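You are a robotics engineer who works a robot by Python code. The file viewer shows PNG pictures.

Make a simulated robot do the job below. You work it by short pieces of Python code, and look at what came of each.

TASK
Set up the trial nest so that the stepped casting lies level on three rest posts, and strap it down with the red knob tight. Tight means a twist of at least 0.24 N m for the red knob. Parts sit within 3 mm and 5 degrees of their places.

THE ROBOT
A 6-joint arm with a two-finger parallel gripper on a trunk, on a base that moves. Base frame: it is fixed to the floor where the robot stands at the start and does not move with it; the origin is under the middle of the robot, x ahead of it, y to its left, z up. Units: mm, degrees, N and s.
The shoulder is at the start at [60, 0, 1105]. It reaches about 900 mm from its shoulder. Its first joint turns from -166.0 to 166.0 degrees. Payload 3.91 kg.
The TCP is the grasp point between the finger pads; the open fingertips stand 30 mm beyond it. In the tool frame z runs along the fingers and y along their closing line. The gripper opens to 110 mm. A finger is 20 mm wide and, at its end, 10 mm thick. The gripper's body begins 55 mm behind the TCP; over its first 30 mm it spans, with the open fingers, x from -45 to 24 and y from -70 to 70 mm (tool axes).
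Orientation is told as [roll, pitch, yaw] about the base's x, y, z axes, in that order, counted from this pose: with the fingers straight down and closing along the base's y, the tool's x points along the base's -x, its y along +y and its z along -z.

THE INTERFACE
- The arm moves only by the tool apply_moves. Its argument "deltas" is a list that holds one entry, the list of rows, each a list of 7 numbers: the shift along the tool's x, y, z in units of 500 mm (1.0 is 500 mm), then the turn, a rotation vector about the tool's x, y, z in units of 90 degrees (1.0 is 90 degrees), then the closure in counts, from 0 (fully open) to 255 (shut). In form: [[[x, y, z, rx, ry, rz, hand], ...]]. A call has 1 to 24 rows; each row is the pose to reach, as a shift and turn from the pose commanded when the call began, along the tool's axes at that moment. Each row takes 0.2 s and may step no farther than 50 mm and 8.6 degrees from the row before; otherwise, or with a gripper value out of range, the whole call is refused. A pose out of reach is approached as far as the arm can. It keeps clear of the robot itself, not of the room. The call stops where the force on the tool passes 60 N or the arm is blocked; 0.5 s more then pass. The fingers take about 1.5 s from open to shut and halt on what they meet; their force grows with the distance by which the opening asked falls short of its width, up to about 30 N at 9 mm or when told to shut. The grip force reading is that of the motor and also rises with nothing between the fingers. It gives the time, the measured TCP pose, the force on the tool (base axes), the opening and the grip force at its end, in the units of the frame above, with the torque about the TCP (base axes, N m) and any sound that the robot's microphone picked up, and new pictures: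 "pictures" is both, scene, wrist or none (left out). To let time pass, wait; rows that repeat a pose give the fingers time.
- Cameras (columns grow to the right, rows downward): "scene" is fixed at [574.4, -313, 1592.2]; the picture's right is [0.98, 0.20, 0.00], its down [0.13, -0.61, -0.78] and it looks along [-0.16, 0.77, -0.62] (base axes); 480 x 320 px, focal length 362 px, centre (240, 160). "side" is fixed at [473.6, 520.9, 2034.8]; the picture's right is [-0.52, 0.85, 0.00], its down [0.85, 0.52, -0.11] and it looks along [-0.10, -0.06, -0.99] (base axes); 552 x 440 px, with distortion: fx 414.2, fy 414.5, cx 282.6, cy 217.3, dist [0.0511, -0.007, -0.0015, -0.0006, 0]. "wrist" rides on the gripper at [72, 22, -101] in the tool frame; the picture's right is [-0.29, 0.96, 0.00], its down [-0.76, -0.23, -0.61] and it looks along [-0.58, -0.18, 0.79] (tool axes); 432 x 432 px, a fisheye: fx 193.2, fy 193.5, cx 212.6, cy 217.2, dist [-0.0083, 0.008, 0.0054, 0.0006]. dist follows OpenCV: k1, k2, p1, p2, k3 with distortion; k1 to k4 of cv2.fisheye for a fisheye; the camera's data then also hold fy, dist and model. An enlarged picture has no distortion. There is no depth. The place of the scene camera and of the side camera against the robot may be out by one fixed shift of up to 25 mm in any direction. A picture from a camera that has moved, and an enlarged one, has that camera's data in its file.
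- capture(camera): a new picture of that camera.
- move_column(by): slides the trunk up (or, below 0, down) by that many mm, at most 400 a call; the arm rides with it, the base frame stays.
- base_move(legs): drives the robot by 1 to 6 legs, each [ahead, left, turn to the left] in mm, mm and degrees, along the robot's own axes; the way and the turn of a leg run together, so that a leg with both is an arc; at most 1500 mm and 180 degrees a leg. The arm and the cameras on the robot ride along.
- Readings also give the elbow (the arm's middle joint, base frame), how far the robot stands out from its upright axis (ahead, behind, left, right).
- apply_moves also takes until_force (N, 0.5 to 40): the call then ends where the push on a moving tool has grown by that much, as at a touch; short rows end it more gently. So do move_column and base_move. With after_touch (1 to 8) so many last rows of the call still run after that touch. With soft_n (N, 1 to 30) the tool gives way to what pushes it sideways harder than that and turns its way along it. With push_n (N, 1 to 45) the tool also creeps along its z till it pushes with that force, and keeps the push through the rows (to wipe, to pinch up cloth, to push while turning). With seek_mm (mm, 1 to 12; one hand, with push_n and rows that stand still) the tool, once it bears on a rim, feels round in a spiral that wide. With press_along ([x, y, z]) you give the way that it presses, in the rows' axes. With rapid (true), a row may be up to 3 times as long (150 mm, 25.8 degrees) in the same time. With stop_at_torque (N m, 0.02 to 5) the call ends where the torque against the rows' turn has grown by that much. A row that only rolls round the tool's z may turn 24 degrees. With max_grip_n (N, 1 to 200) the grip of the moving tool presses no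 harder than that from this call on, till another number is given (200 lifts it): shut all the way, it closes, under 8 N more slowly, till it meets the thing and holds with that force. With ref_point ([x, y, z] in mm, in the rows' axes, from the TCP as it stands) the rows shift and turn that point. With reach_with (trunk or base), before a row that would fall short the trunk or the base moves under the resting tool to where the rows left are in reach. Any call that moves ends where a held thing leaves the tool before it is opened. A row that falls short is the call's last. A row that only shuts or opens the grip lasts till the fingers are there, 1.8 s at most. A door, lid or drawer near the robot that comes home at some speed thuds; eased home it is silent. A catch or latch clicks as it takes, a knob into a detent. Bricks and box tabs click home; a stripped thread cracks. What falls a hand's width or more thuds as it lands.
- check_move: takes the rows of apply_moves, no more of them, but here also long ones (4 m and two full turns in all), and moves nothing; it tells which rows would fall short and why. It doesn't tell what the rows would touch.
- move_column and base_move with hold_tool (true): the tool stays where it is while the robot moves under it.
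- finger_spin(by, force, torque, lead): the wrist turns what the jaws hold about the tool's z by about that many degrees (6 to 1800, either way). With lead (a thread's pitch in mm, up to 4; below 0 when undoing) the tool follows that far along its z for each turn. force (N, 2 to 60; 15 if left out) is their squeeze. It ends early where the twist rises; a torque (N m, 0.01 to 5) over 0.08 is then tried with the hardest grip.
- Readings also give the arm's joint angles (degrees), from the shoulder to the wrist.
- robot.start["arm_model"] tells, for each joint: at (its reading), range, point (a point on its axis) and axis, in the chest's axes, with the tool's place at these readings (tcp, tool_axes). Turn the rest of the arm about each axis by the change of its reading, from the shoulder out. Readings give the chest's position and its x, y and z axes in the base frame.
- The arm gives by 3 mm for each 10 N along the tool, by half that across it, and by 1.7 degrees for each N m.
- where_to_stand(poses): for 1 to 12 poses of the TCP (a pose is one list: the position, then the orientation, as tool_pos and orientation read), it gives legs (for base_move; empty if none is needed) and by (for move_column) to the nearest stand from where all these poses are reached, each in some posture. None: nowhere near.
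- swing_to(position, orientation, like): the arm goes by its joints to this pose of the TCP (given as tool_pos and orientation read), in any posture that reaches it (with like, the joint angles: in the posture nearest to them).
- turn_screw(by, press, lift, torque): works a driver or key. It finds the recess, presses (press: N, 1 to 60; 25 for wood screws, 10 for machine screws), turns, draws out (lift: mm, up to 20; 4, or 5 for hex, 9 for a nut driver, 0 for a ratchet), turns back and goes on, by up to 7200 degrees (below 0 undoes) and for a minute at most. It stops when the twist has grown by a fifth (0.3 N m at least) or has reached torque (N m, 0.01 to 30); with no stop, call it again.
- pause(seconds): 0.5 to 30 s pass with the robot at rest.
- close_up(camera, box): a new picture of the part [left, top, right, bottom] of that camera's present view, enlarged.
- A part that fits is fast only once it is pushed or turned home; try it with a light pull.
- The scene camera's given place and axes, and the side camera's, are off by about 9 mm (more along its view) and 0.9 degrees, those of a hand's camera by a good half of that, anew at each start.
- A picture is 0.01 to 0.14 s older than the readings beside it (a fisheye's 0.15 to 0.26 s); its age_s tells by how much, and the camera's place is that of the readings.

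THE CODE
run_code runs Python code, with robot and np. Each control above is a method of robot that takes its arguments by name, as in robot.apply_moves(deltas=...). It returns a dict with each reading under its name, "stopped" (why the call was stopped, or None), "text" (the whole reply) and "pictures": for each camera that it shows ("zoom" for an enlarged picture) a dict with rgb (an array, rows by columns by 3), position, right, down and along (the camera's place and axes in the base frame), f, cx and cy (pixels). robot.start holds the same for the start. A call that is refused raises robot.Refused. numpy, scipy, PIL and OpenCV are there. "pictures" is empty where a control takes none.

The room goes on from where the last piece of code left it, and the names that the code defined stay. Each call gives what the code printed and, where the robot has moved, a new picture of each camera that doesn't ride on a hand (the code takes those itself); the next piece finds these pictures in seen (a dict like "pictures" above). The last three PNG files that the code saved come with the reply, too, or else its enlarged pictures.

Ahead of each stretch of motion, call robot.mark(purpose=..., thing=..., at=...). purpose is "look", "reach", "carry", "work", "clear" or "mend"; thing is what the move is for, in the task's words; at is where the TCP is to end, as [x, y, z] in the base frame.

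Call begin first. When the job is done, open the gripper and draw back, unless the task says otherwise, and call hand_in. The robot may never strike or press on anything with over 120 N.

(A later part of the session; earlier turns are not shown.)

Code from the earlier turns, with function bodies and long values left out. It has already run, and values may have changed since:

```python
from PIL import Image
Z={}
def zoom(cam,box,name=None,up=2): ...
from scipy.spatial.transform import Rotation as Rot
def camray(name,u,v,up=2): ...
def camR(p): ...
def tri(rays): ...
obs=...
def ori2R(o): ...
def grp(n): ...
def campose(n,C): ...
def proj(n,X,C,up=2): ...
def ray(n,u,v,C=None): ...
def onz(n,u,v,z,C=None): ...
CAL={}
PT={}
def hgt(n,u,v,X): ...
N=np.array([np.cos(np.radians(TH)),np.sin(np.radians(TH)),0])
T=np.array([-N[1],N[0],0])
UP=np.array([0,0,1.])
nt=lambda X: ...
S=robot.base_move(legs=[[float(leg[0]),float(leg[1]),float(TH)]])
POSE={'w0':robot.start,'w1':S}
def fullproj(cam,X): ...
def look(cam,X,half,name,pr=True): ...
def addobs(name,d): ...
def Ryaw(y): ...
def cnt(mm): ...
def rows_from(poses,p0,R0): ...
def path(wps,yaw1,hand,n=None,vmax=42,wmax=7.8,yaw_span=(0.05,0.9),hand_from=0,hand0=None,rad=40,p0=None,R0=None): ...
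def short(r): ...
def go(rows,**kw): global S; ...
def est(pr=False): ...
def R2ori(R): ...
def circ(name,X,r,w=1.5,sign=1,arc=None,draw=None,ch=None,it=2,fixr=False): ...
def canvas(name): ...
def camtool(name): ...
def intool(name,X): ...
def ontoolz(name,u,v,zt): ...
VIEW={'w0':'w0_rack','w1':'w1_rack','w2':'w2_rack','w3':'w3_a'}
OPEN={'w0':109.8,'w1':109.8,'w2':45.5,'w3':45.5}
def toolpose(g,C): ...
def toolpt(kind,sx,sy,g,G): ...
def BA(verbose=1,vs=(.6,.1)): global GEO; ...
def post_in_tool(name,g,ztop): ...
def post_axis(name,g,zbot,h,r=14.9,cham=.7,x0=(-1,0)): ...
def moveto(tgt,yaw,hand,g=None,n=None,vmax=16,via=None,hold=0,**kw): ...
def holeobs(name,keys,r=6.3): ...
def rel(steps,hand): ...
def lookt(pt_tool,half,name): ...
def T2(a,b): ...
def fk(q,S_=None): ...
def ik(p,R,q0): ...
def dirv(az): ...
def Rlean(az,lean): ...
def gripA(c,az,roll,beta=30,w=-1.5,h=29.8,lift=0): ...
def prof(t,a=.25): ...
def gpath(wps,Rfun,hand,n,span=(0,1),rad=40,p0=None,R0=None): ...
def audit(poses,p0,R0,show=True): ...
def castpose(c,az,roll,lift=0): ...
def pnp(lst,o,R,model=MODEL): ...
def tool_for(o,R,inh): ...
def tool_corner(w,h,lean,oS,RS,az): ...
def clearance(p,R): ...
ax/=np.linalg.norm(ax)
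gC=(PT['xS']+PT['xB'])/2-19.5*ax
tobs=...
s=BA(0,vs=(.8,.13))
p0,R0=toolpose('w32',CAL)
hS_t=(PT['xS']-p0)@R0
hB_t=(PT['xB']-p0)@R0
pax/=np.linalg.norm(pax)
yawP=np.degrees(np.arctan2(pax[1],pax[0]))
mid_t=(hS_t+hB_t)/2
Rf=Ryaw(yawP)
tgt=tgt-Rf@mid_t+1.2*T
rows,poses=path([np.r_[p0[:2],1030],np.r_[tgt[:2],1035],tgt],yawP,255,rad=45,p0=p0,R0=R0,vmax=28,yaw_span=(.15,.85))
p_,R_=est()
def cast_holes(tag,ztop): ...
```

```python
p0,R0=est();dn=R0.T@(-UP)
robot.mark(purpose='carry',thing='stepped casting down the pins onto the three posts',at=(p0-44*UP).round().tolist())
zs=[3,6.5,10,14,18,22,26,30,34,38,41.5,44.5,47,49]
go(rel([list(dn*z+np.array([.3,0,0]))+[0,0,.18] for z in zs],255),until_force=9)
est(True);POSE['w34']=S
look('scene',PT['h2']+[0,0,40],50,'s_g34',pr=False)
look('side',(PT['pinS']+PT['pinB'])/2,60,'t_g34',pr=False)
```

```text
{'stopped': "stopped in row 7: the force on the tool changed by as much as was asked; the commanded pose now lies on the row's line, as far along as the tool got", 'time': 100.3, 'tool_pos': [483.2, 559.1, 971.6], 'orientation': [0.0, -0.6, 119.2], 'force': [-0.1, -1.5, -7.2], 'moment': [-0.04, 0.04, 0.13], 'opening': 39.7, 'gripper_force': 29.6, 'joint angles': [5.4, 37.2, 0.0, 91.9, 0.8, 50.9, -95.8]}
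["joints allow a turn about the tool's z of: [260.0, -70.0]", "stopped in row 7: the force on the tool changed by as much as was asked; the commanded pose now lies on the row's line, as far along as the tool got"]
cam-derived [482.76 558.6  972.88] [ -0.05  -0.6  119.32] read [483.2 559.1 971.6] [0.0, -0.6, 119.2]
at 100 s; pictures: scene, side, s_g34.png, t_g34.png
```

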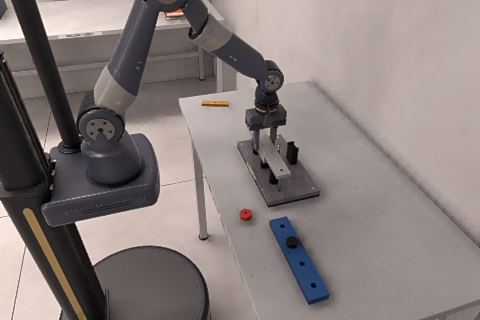

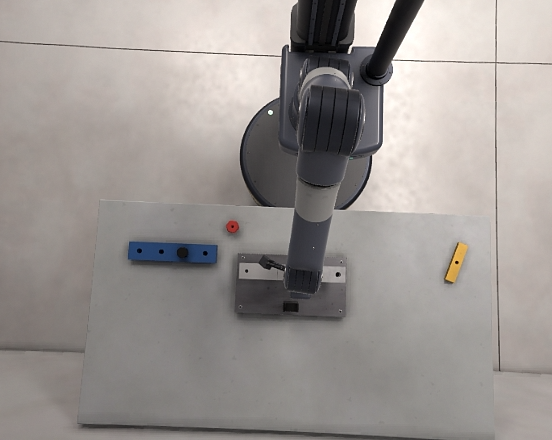

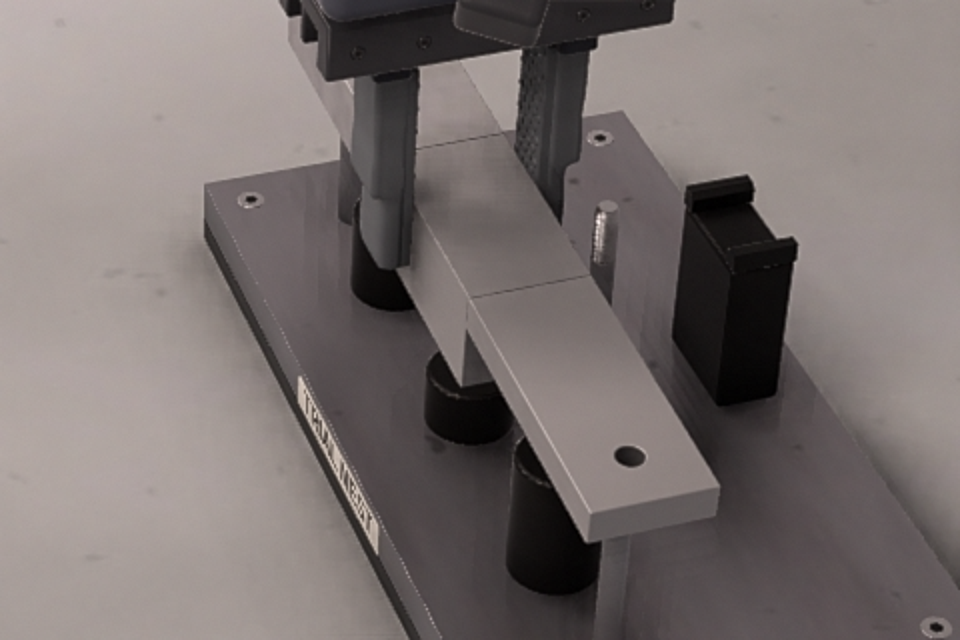

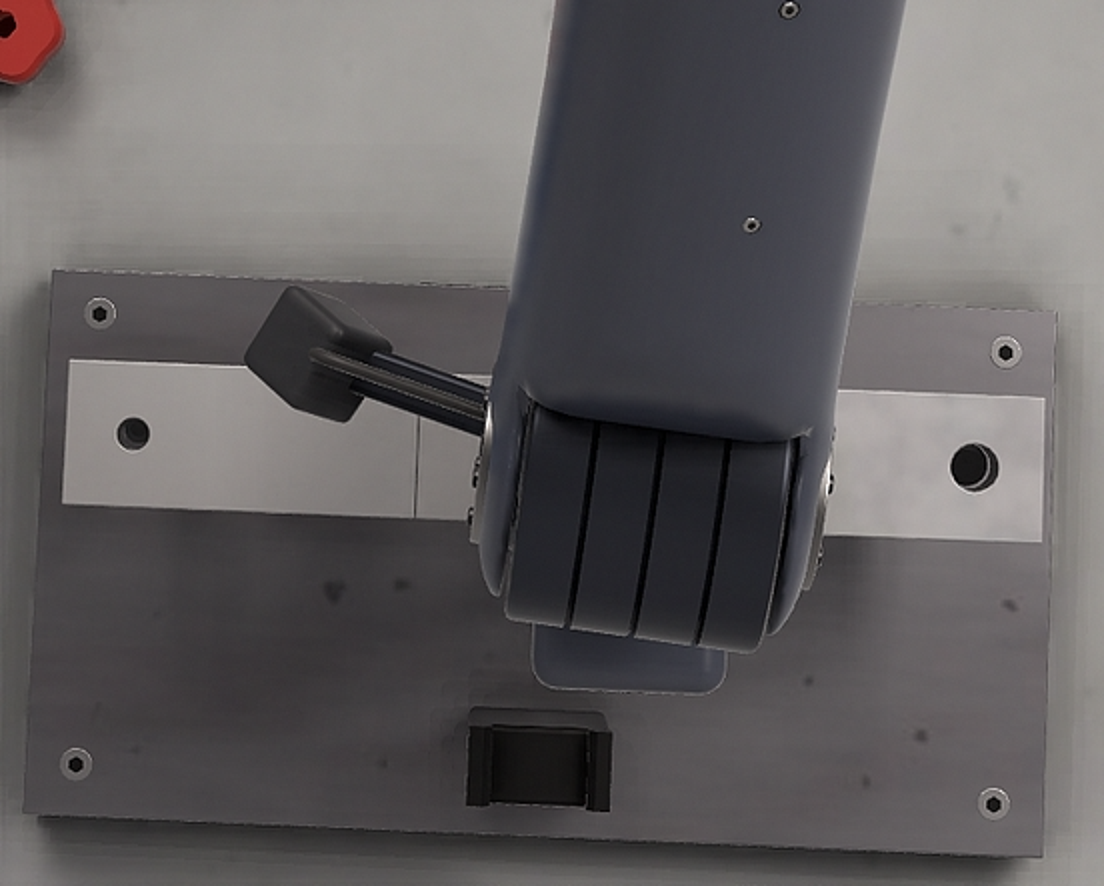

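```python
p_,R_=est()
Xs,Xb,X=cast_holes('34',p_[2]-4.7)
look('wrist',p_+R_@[30,0,6],105,'w34_a',pr=False)
print(p_,R2ori(R_),'pred small',nt(p_+R_@hS_t)-nt(PT['pinS']),'pred big',nt(p_+R_@hB_t)-nt(PT['pinB']))
print({k:Z['w34_a'][k] for k in('f','cx','cy')},{k:Z['w33_a'][k] for k in('f','cx','cy')})
Image.fromarray(np.hstack([Z['w33_a']['rgb'],Z['w34_a']['rgb']])).resize((1728,864),Image.BICUBIC).save('cmp.png')
look('scene',PT['pinS']+[0,0,5],25,'s_g34b',pr=False)
```

```text
small side [ 1.02 -0.1  17.65] 4.48 scene [ 2.44  1.38 17.65] 4.72 tri [ 1.32 -0.11 19.12] [0.36 0.36]
big side [ 0.56  0.07 17.34] 6.58
[482.98 558.85 972.24] [ -0.02  -0.6  119.26] pred small [ 0.59 -1.08 16.2 ] pred big [ 0.23 -0.97 18.35]
{'f': 267.7, 'cx': 241.5, 'cy': 330.8} {'f': 267.7, 'cx': 241.5, 'cy': 330.8}
at 100 s; pictures: w34_a.png, cmp.png, s_g34b.png
```

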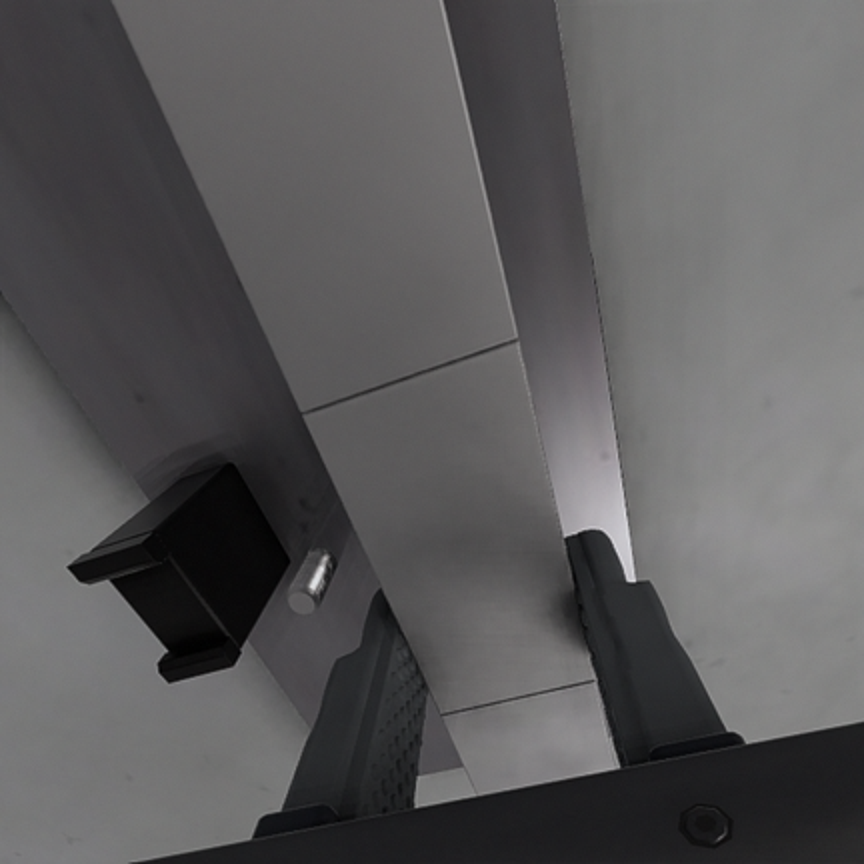

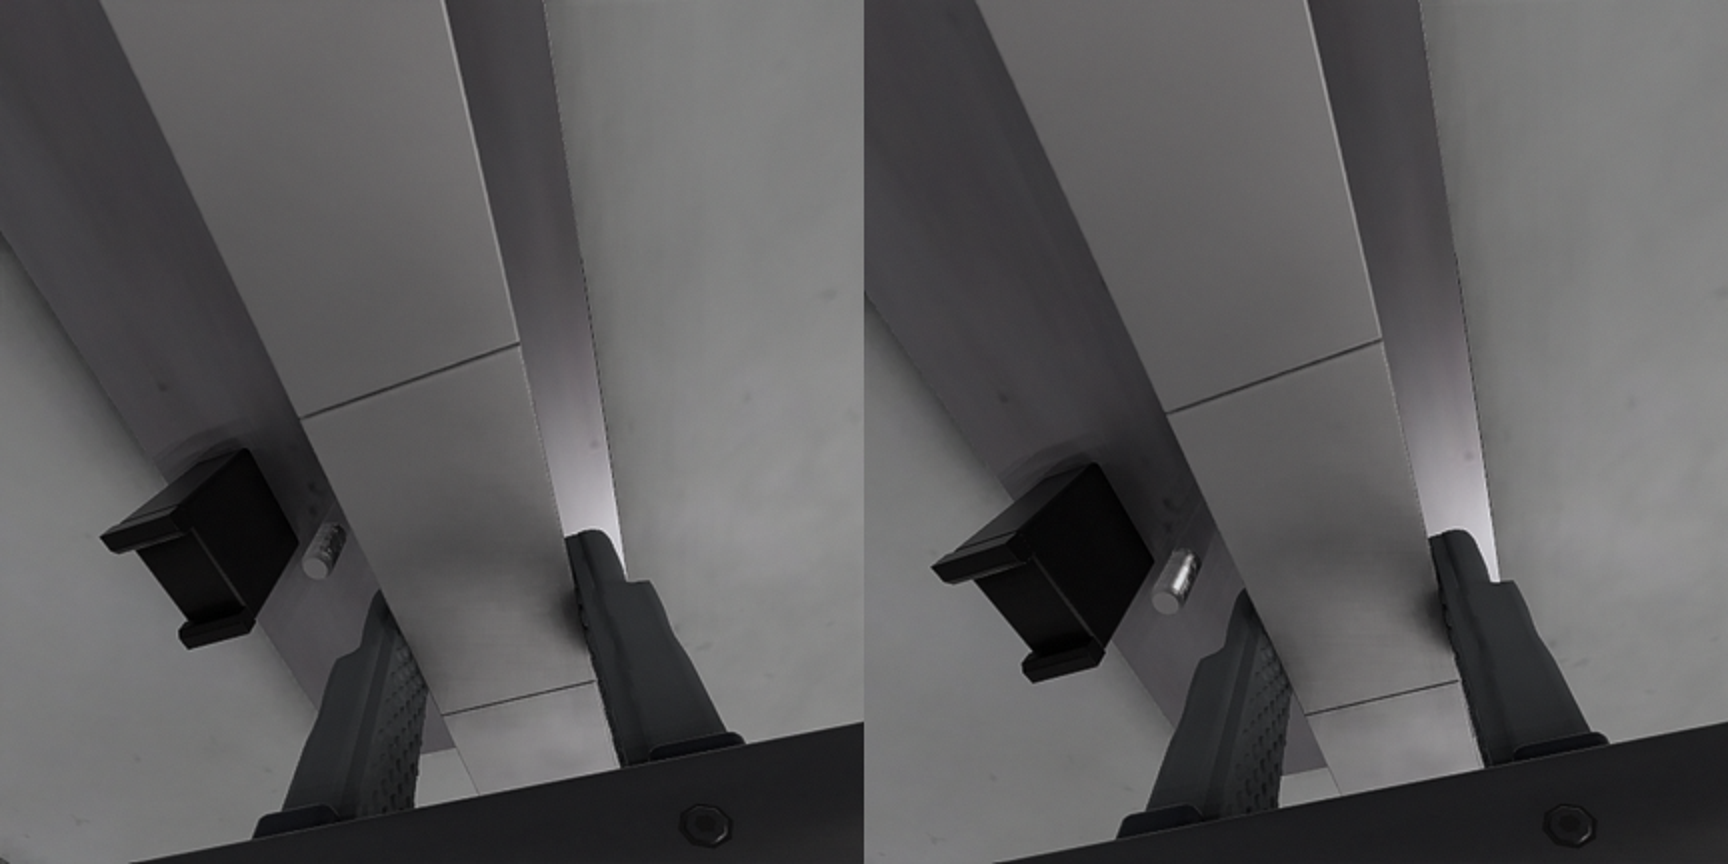

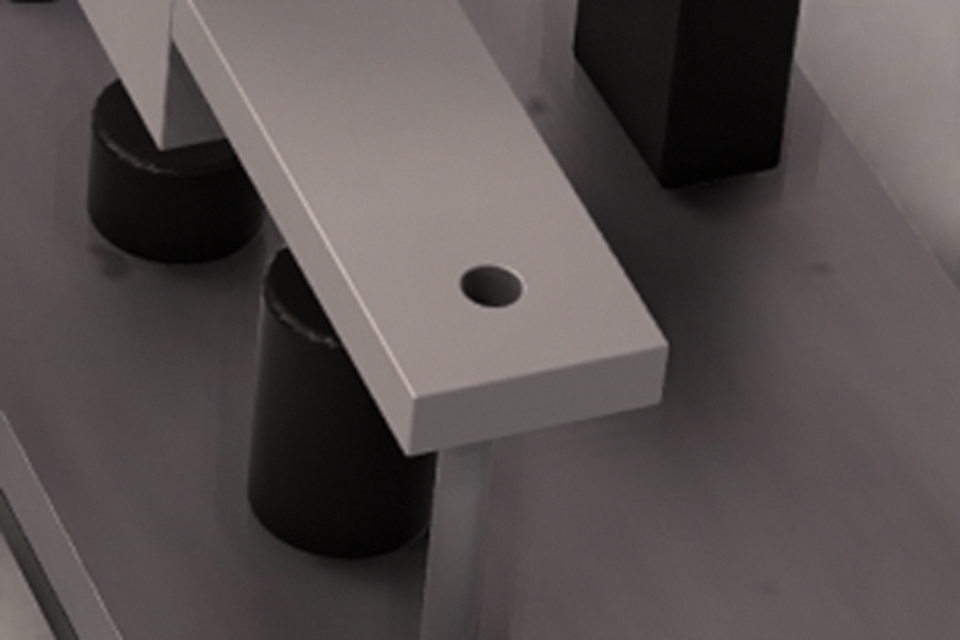

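```python
X,er=tri([ray('t_S34',*proj('t_S34',Xs,CAL)),ray('s_g34b',491,286)]);print(nt(X)-nt(PT['pinS']),er)
Xs,Xb,X=cast_holes('34',X[2])
for nm,a,b in[('end corner near',('t_g34',69,360),('s_g34b',414,398)),('end corner far',('t_g34',62,503),('s_g34b',669,343)),('seam far',('t_g34',415,517),('s_g34',589,275))]:
    print(nm,nt(T2(a,b)[0])-nt(PT['pinS']),T2(a,b)[1])
seam={'a':(-19.75,37,0),'b':(19.75,37,0)}
for nme,uv in[('w33_a',[(300,418),(520,344),(443,715),(596,681)]),('w34_a',[(302,413),(517,339),(442,714),(596,681)])]:
    pc,Rc=camtool(nme)
    Rm=Rc@np.diag([1.,1,1]);o0=pc+Rc@np.array([20,0,4.7])
    o,R=pnp([(nme,k,*q) for k,q in zip([(37,-19.7,0),(37,19.7,0),(-37,-19.7,0),(-37,19.7,0)],uv)],o0,Rm)
    print(nme,(o-pc)@Rc,Rot.from_matrix(Rc.T@R).as_rotvec(degrees=True))
look('scene',PT['pinB']+[0,0,5],25,'s_g34c',pr=False)
```

```text
[ 1.17 -0.68 11.19] [np.float64(0.003915886345377243), np.float64(0.003915886345320382)]
small side [ 1.16 -0.67 11.19] 4.51 scene [ 1.1  -0.81 11.19] 4.54 tri [ 1.17 -0.68 11.08] [0. 0.]
big side [ 0.7   0.91 10.88] 6.62
end corner near [-18.33 -19.63  10.22] [0.04 0.04]
end corner far [ 21.16 -19.35  10.67] [0.11 0.11]
seam far [20.15 78.56 14.61] [0.16 0.16]
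pnp rms 0.44
w33_a [19.75  0.25  4.64] [-0.56  0.23 -0.18]
pnp rms 0.22
w34_a [20.19  0.11  5.69] [-1.27 -1.88 -0.37]
at 100 s; pictures: t_B34.png, s_S34.png, s_g34c.png
```

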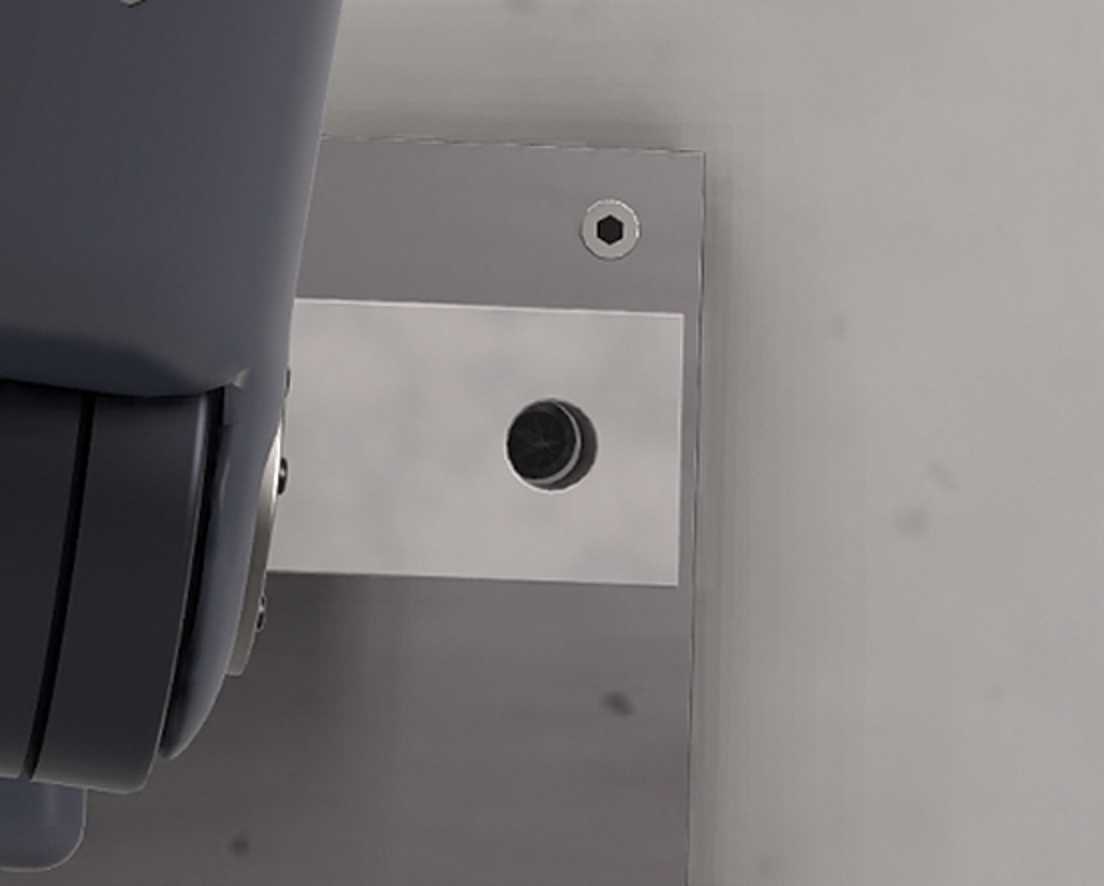

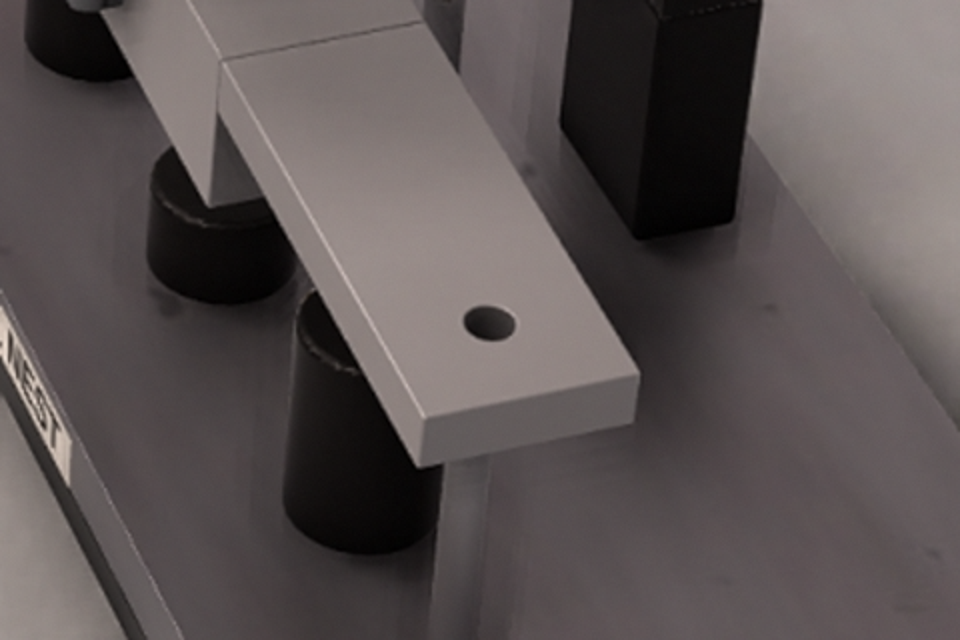

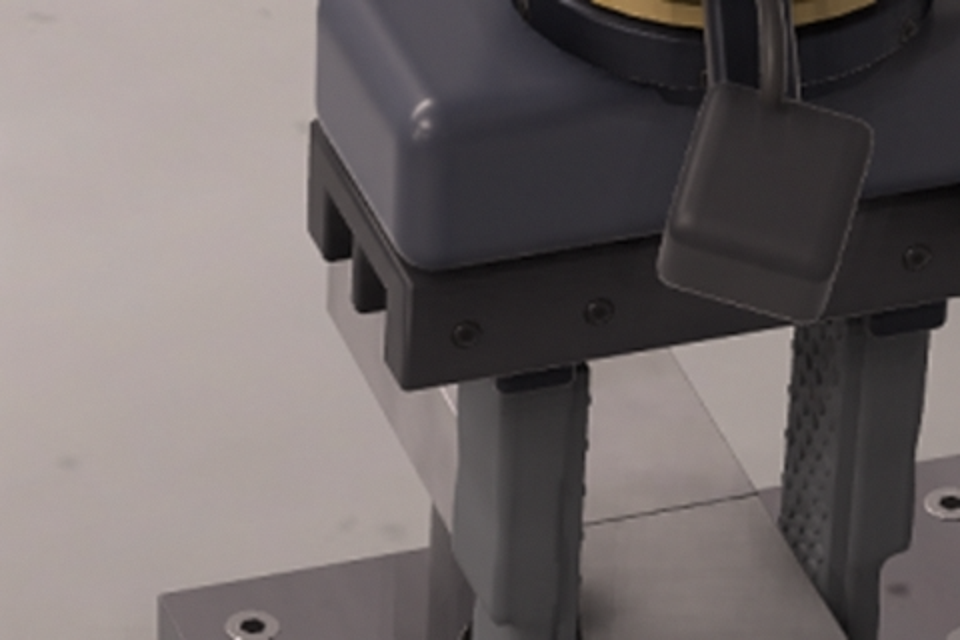

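```python
robot.mark(purpose='mend',thing='stepped casting, level it on the pins',at=(p_-6*UP).round().tolist())
st=[]
for f in(.15,.4,.7,.92,1):
    st.append([0.1*f,0.9*min(1,f*2.5),5.3*f,0,2.2*f,0])
go(rel(st,255),until_force=7)
est(True);p_,R_=est()
look('scene',PT['h2']+[0,0,40],50,'s_g35',pr=False)
look('side',(PT['pinS']+PT['pinB'])/2,60,'t_g35',pr=False)
Xs,Xb,X=cast_holes('35',PT['pinS'][2]+11.5)
```

```text
{'stopped': None, 'time': 101.6, 'tool_pos': [483.6, 560.4, 967.8], 'orientation': [0.0, 1.7, 119.2], 'force': [-1.1, 0.3, -5.8], 'moment': [0.1, 0.01, -0.01], 'opening': 39.7, 'gripper_force': 29.2, 'joint angles': [4.4, 37.6, 0.0, 92.3, -2.1, 49.9, -92.8]}
["joints allow a turn about the tool's z of: [260.0, -80.0]"]
cam-derived [481.68 560.76 968.34] [ -0.08   1.61 119.12] read [483.6 560.4 967.8] [0.0, 1.7, 119.2]
small side [ 0.97 -0.79 11.5 ] 4.53 scene [ 1.2  -0.37 11.5 ] 4.45 tri [ 0.98 -0.76 11.87] [0.02 0.02]
big side [ 0.5  -0.02 11.19] 6.56
at 102 s; pictures: scene, side, t_S35.png, t_B35.png, s_S35.png
```

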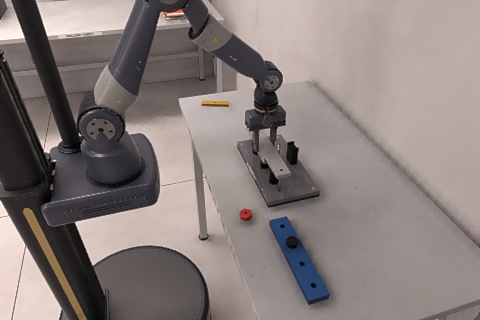

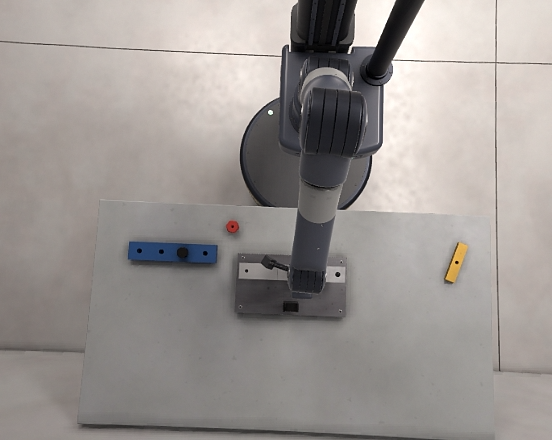

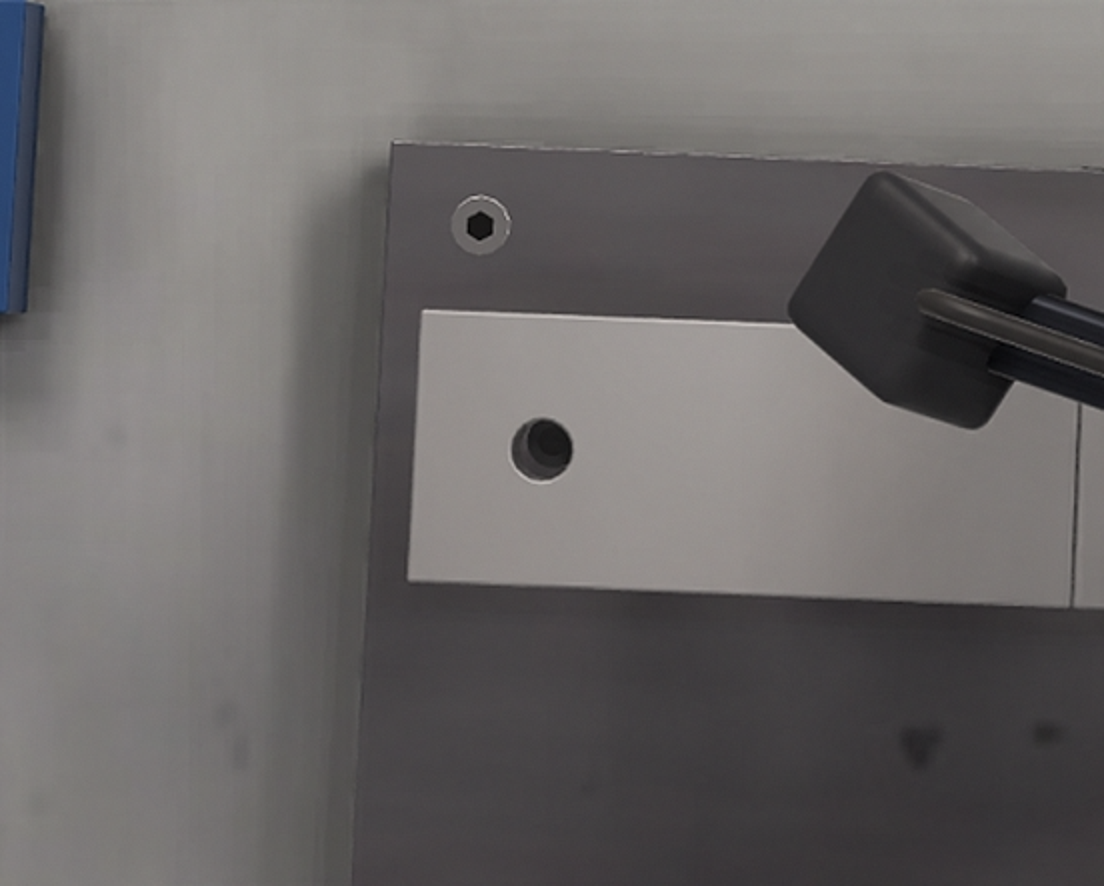

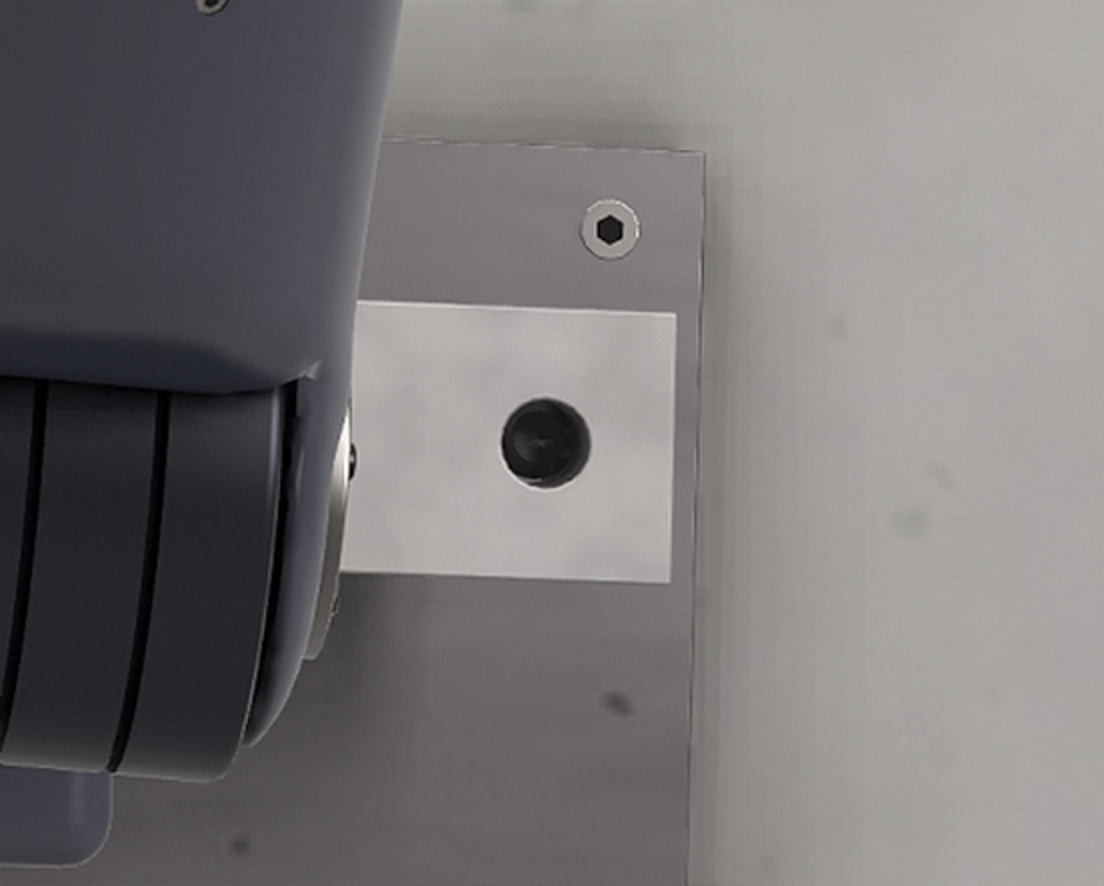

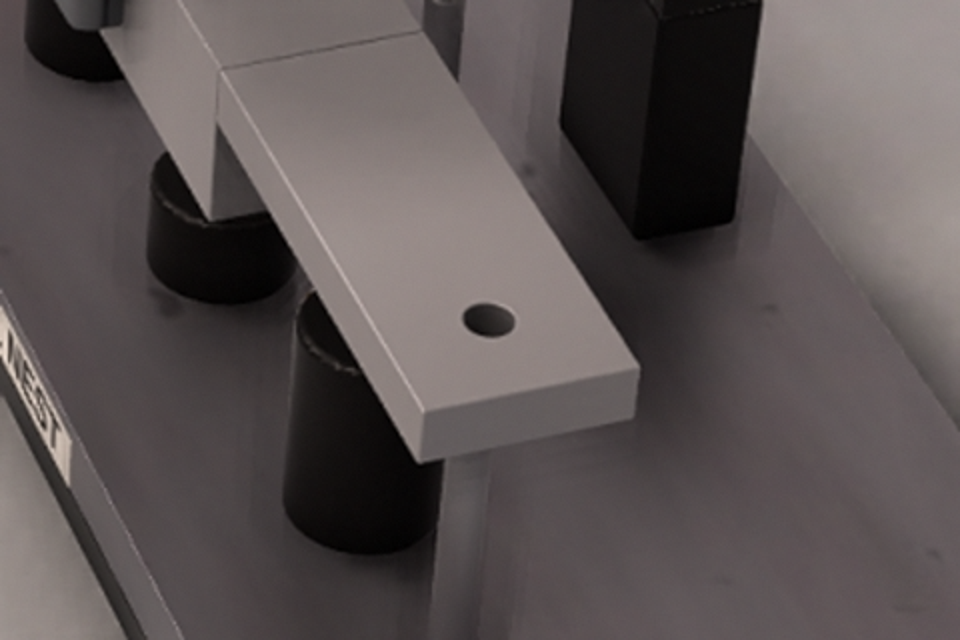

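```python
p0,R0=est();dn=R0.T@(-UP);sh=R0.T@(-0.9*N+0.3*T)
robot.mark(purpose='carry',thing='stepped casting down the pins onto the three posts',at=(p0-24*UP).round().tolist())
go(rel([sh+dn*z for z in(0,1.5,3.5,6,9,12,15,18,21,23.5,25.5,27.5)],255),until_force=10)
est(True);p_,R_=est()
look('scene',PT['h2']+[0,0,40],50,'s_g36',pr=False)
look('side',(PT['pinS']+PT['pinB'])/2,60,'t_g36',pr=False)
```

```text
{'stopped': None, 'time': 104.1, 'tool_pos': [482.6, 561.1, 945.7], 'orientation': [-0.1, 2.0, 119.2], 'force': [1.3, -0.5, 4.0], 'moment': [-0.07, 0.08, -0.15], 'opening': 39.7, 'gripper_force': 29.8, 'joint angles': [4.1, 40.3, 0.0, 92.9, -2.7, 46.7, -91.9]}
["joints allow a turn about the tool's z of: [260.0, -80.0]"]
cam-derived [480.9  560.55 945.44] [  0.05   1.99 119.13] read [482.6 561.1 945.7] [-0.1, 2.0, 119.2]
at 104 s; pictures: scene, side, s_g36.png, t_g36.png
```

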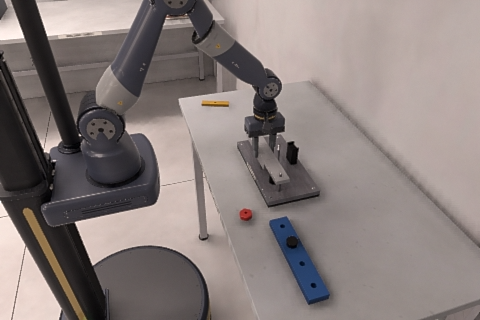

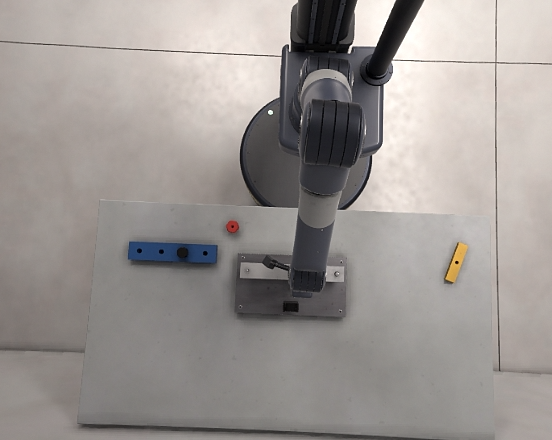

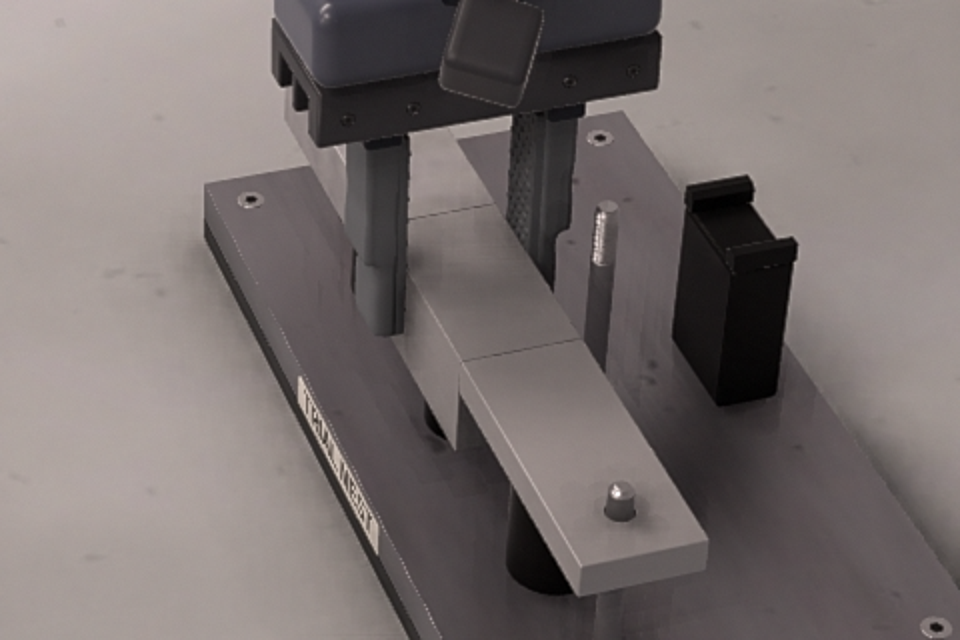

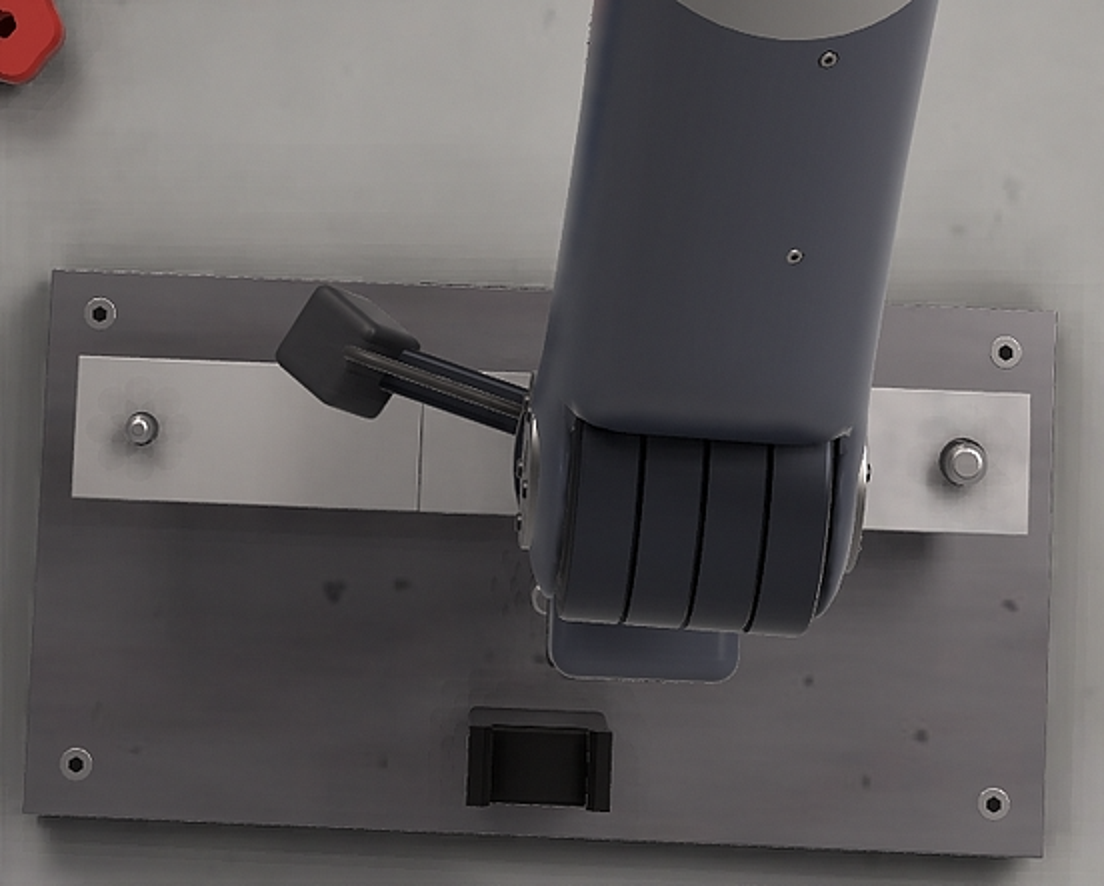

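```python
robot.mark(purpose='clear',thing='stepped casting',at=[482,561,1015])
go(rel([(0,0,-1.0)],cnt(47)))
p0,R0=est()
sax=(PT['st3']+PT['st4']-PT['st1']-PT['st2']);sax[2]=0;sax/=np.linalg.norm(sax);yawS=np.degrees(np.arctan2(sax[1],sax[0]))
tgt=PT['strap']+[0,0,62]
rows,poses=path([np.r_[p0[:2],1025],np.r_[tgt[:2],1000],tgt],yawS,cnt(47),rad=50,p0=p0,R0=R0,vmax=38,yaw_span=(.22,.95),wmax=8.2)
for p,R,_ in poses:print(nt(p).round(),R2ori(R)[2].round(),end='; ')
print(len(rows),yawS)
robot.mark(purpose='reach',thing='strap',at=tgt.round().tolist())
go(rows);est(True);print(tgt);POSE['w37']=S;VIEW['w37']='w37_a';OPEN['w37']=S['opening']
look('wrist',PT['strap']-8*sax,75,'w37_a')
look('scene',PT['h2']+[0,0,40],52,'s_g37',pr=False)
look('side',(PT['pinS']+PT['pinB'])/2+20*N,60,'t_g37',pr=False)
```

```text
{'stopped': None, 'time': 106.0, 'tool_pos': [482.1, 559.8, 941.4], 'orientation': [0.0, 2.0, 119.2], 'force': [0.4, 0.6, 0.1], 'moment': [0.0, 0.0, 0.02], 'opening': 46.7, 'gripper_force': 0.0, 'joint angles': [4.1, 40.7, 0.0, 93.0, -2.8, 46.3, -91.9]}
["joints allow a turn about the tool's z of: [260.0, -80.0]"]
[692. 258. 945.] 119.0; [692. 258. 954.] 119.0; [692. 258. 969.] 119.0; [692. 259. 990.] 119.0; [ 691.  271. 1013.] 119.0; [ 687.  301. 1022.] 117.0; [ 684.  334. 1021.] 111.0; [ 680.  367. 1019.] 103.0; [ 677.  400. 1017.] 95.0; [ 673.  433. 1015.] 87.0; [ 670.  466. 1013.] 79.0; [ 666.  499. 1011.] 71.0; [ 663.  531. 1009.] 63.0; [ 659.  564. 1007.] 55.0; [ 655.  597. 1005.] 47.0; [ 652.  630. 1003.] 39.0; [648. 661. 998.] 31.0; [646. 682. 981.] 23.0; [646. 688. 961.] 15.0; [646. 689. 946.] 10.0; [646. 689. 937.] 9.0; [646. 689. 934.] 9.0; 22 8.963729933674815
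{'stopped': None, 'time': 110.7, 'tool_pos': [232.5, 915.9, 932.0], 'orientation': [-0.2, -0.2, 8.9], 'force': [0.8, -0.4, -0.2], 'moment': [0.0, -0.02, 0.0], 'opening': 46.7, 'gripper_force': 0.0, 'joint angles': [-45.0, 55.5, 0.0, 65.4, -0.1, 59.1, 65.7]}
["joints allow a turn about the tool's z of: [100.0, -230.0]"]
cam-derived [231.36 916.02 932.04] [-0.13 -0.07  8.9 ] read [232.5 915.9 932. ] [-0.2, -0.2, 8.9]
[232.54 914.86 934.08]
w37_a {'strap': [447, 530], 'st1': [268, 239], 'st2': [429, 182], 'st3': [573, 735], 'st4': [461, 761]}
at 111 s; pictures: scene, side, w37_a.png, s_g37.png, t_g37.png
```

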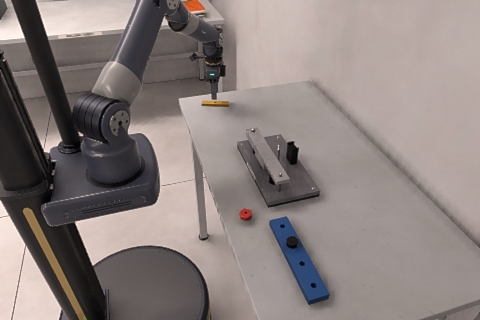

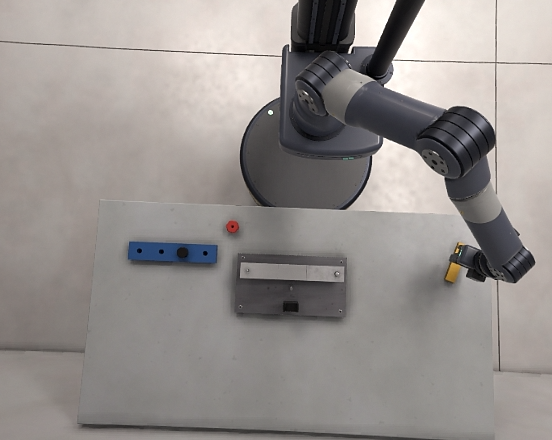

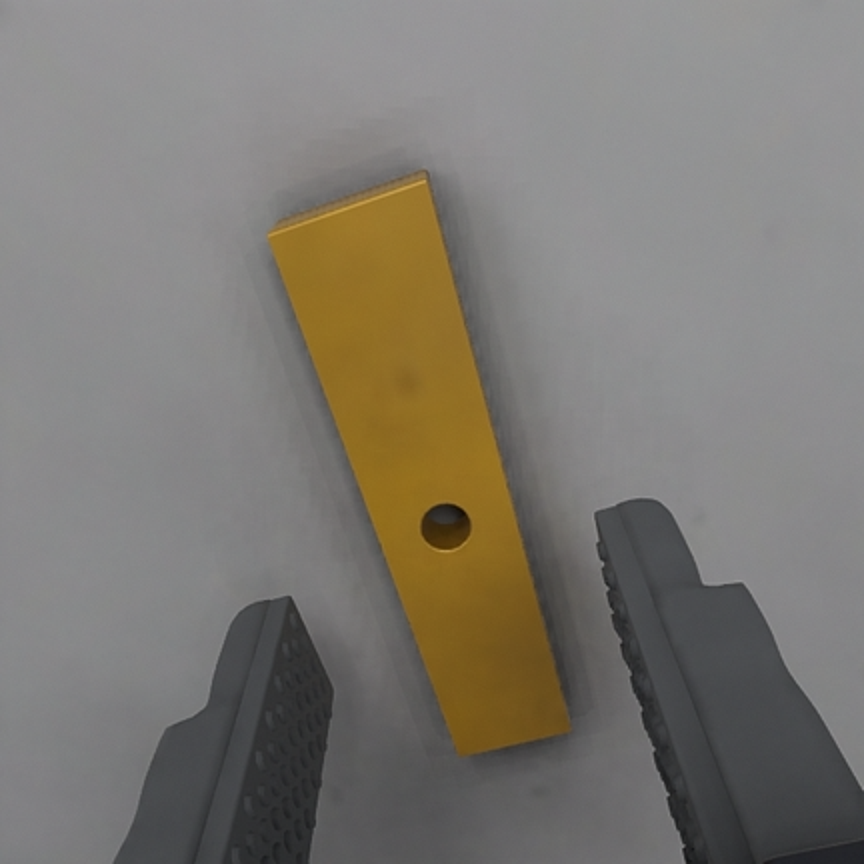

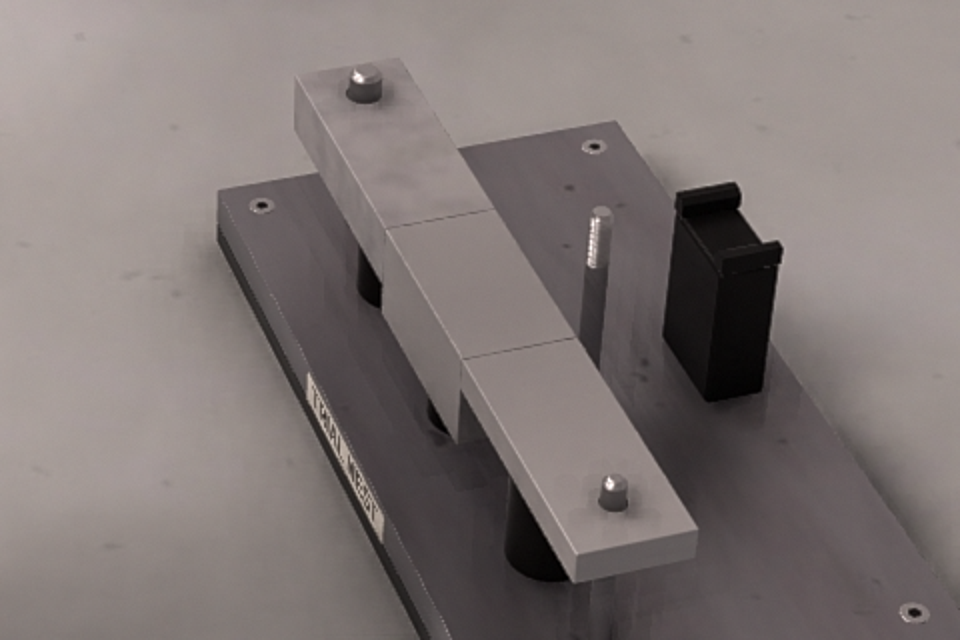

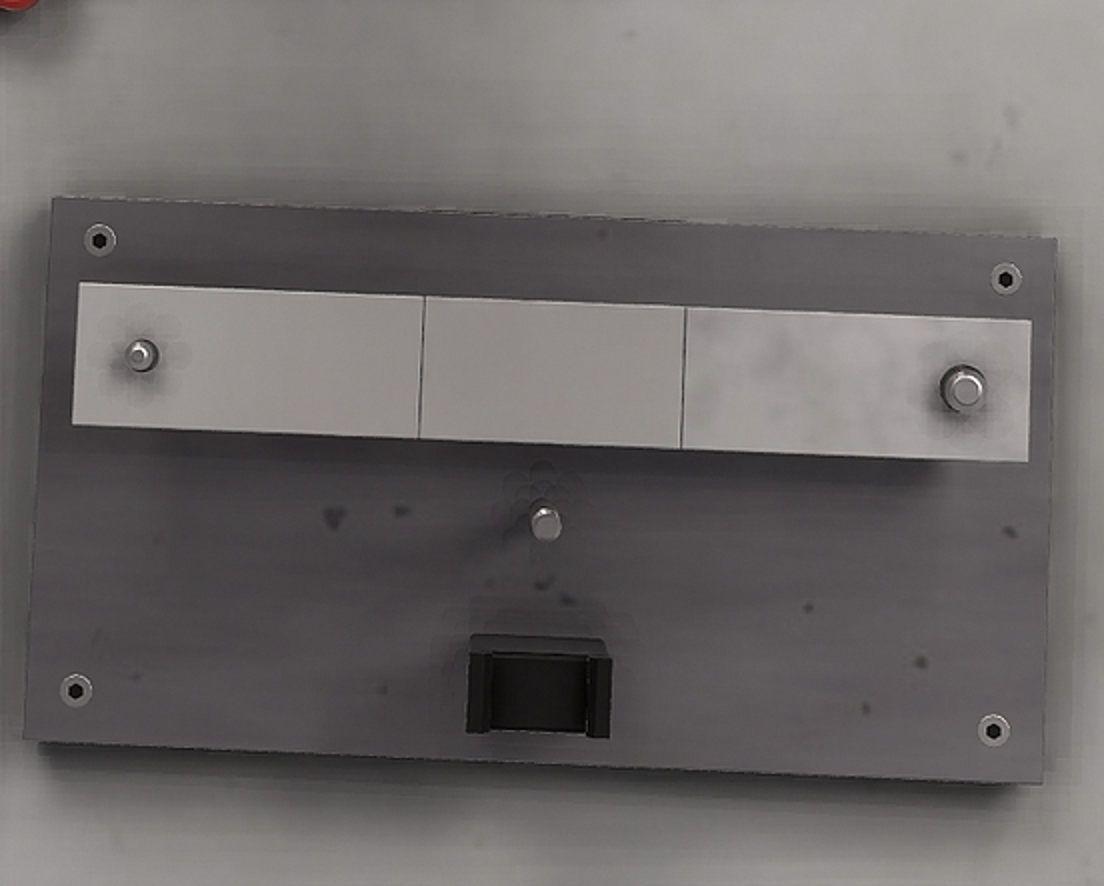

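```python
for k,o_ in {'n1':[('t_g37',79,282),('s_g37',577,556)],'n2':[('t_g37',72,423),('s_g37',698,530)],'n3':[('t_g37',1032,320),('s_g37',296,75)],'n4':[('t_g37',1028,462),('s_g37',399,58)],
 'n5':[('t_g37',425,296),('s_g37',463,360)],'n6':[('t_g37',419,438),('s_g37',574,338)],'n7':[('t_g37',686,307),('s_g37',386,229)],'n8':[('t_g37',681,449),('s_g37',494,210)]}.items():
    obs[k]=o_;PT[k]=tri([ray(*x) for x in o_])[0];print(k,nt(PT[k]),round(PT[k][2]-PT['h2'][2],1))
addobs('w37_a',{'st1':(268,235),'st2':(429,179),'st3':(571,731),'st4':(458,757)})
X,r_,e=circ('w37_a',PT['strap'],4.5,w=2,sign=0,it=3);print(X-PT['strap'],r_,e);addobs('w37_a',{'strap':tuple(proj('w37_a',X,CAL))})
# drop features of the casting's earlier places from the printout, keep them in the fit
s=BA(0,vs=(.8,.13));print(CAL['w37'],s.cost)
sax=(PT['st3']+PT['st4']-PT['st1']-PT['st2']);sax[2]=0;Ls=np.linalg.norm(sax)/2;sax/=2*Ls;yawS=np.degrees(np.arctan2(sax[1],sax[0]))
p0,R0=toolpose('w37',CAL);print(p0,R2ori(R0),yawS,Ls,np.linalg.norm(PT['st1']-PT['st2']),np.linalg.norm(PT['st3']-PT['st4']),PT['strap'],(PT['strap']-p0)@R0)
```

```text
n1 [673.24 102.12 939.53] 55.4
n2 [712.67 102.45 939.6 ] 55.5
n3 [671.74 371.97 939.76] 55.6
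n4 [711.26 372.11 939.55] 55.4
n5 [672.8  200.22 939.61] 55.5
n6 [711.95 200.65 939.43] 55.3
n7 [672.38 274.19 939.75] 55.6
n8 [711.81 274.5  939.27] 55.2
[-0.66 -0.18  0.  ] 4.66525093781794 0.001830412249880009
[ 0.41  0.01  0.27  0.01 -0.04  0.07] 154.0040311807943
[231.85 916.13 932.36] [-0.12 -0.11  8.97] 8.919943198350769 109.4484834571969 25.904950102973533 25.629034716178637 [232.56 914.82 872.01] [-0.38 -1.28 60.35]
at 111 s; pictures: none, as the robot has not moved
```

```python
d=np.array([-0.4,-0.4,p0[2]-(PT['strap'][2]-11.3+32.6)]);print(d)
robot.mark(purpose='reach',thing='strap',at=[233,915,893])
go(rel([d*f for f in(.1,.24,.38,.52,.66,.8,.92,1)],cnt(46.7)),until_force=5)
if not S['stopped']:
    go(rel([(0,0,0)],255),max_grip_n=15)
est(True);POSE['w38']=S
look('wrist',PT['strap']-12*sax,95,'w38_a')
look('scene',PT['strap']+[0,0,10],28,'s_g38',pr=False)
```

```text
[-0.4  -0.4  39.05]
{'stopped': None, 'time': 112.9, 'tool_pos': [232.0, 914.4, 894.0], 'orientation': [-0.2, -0.1, 8.9], 'force': [0.1, 0.4, -0.2], 'moment': [-0.01, 0.02, -0.01], 'opening': 46.7, 'gripper_force': 0.1, 'joint angles': [-44.9, 59.3, 0.0, 65.9, -0.1, 54.9, 65.5]}
["joints allow a turn about the tool's z of: [100.0, -230.0]"]
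{'stopped': None, 'time': 114.3, 'tool_pos': [232.2, 915.2, 893.2], 'orientation': [-0.3, 0.0, 9.0], 'force': [-0.6, -1.6, 1.6], 'moment': [0.03, 0.01, -0.02], 'opening': 25.6, 'gripper_force': 15.0, 'joint angles': [-45.0, 59.4, 0.0, 65.4, -0.1, 55.4, 65.6]}
['mean force: [0.17, -0.16, 0.56]', "joints allow a turn about the tool's z of: [100.0, -230.0]"]
cam-derived [231.31 914.12 893.52] [-0.37 -0.06  8.92] read [232.2 915.2 893.2] [-0.3, 0.0, 9.0]
w38_a {'strap': [444, 538], 'st1': [276, 281], 'st2': [431, 227], 'st3': [553, 704], 'st4': [454, 724]}
at 114 s; pictures: scene, side, w38_a.png, s_g38.png
```

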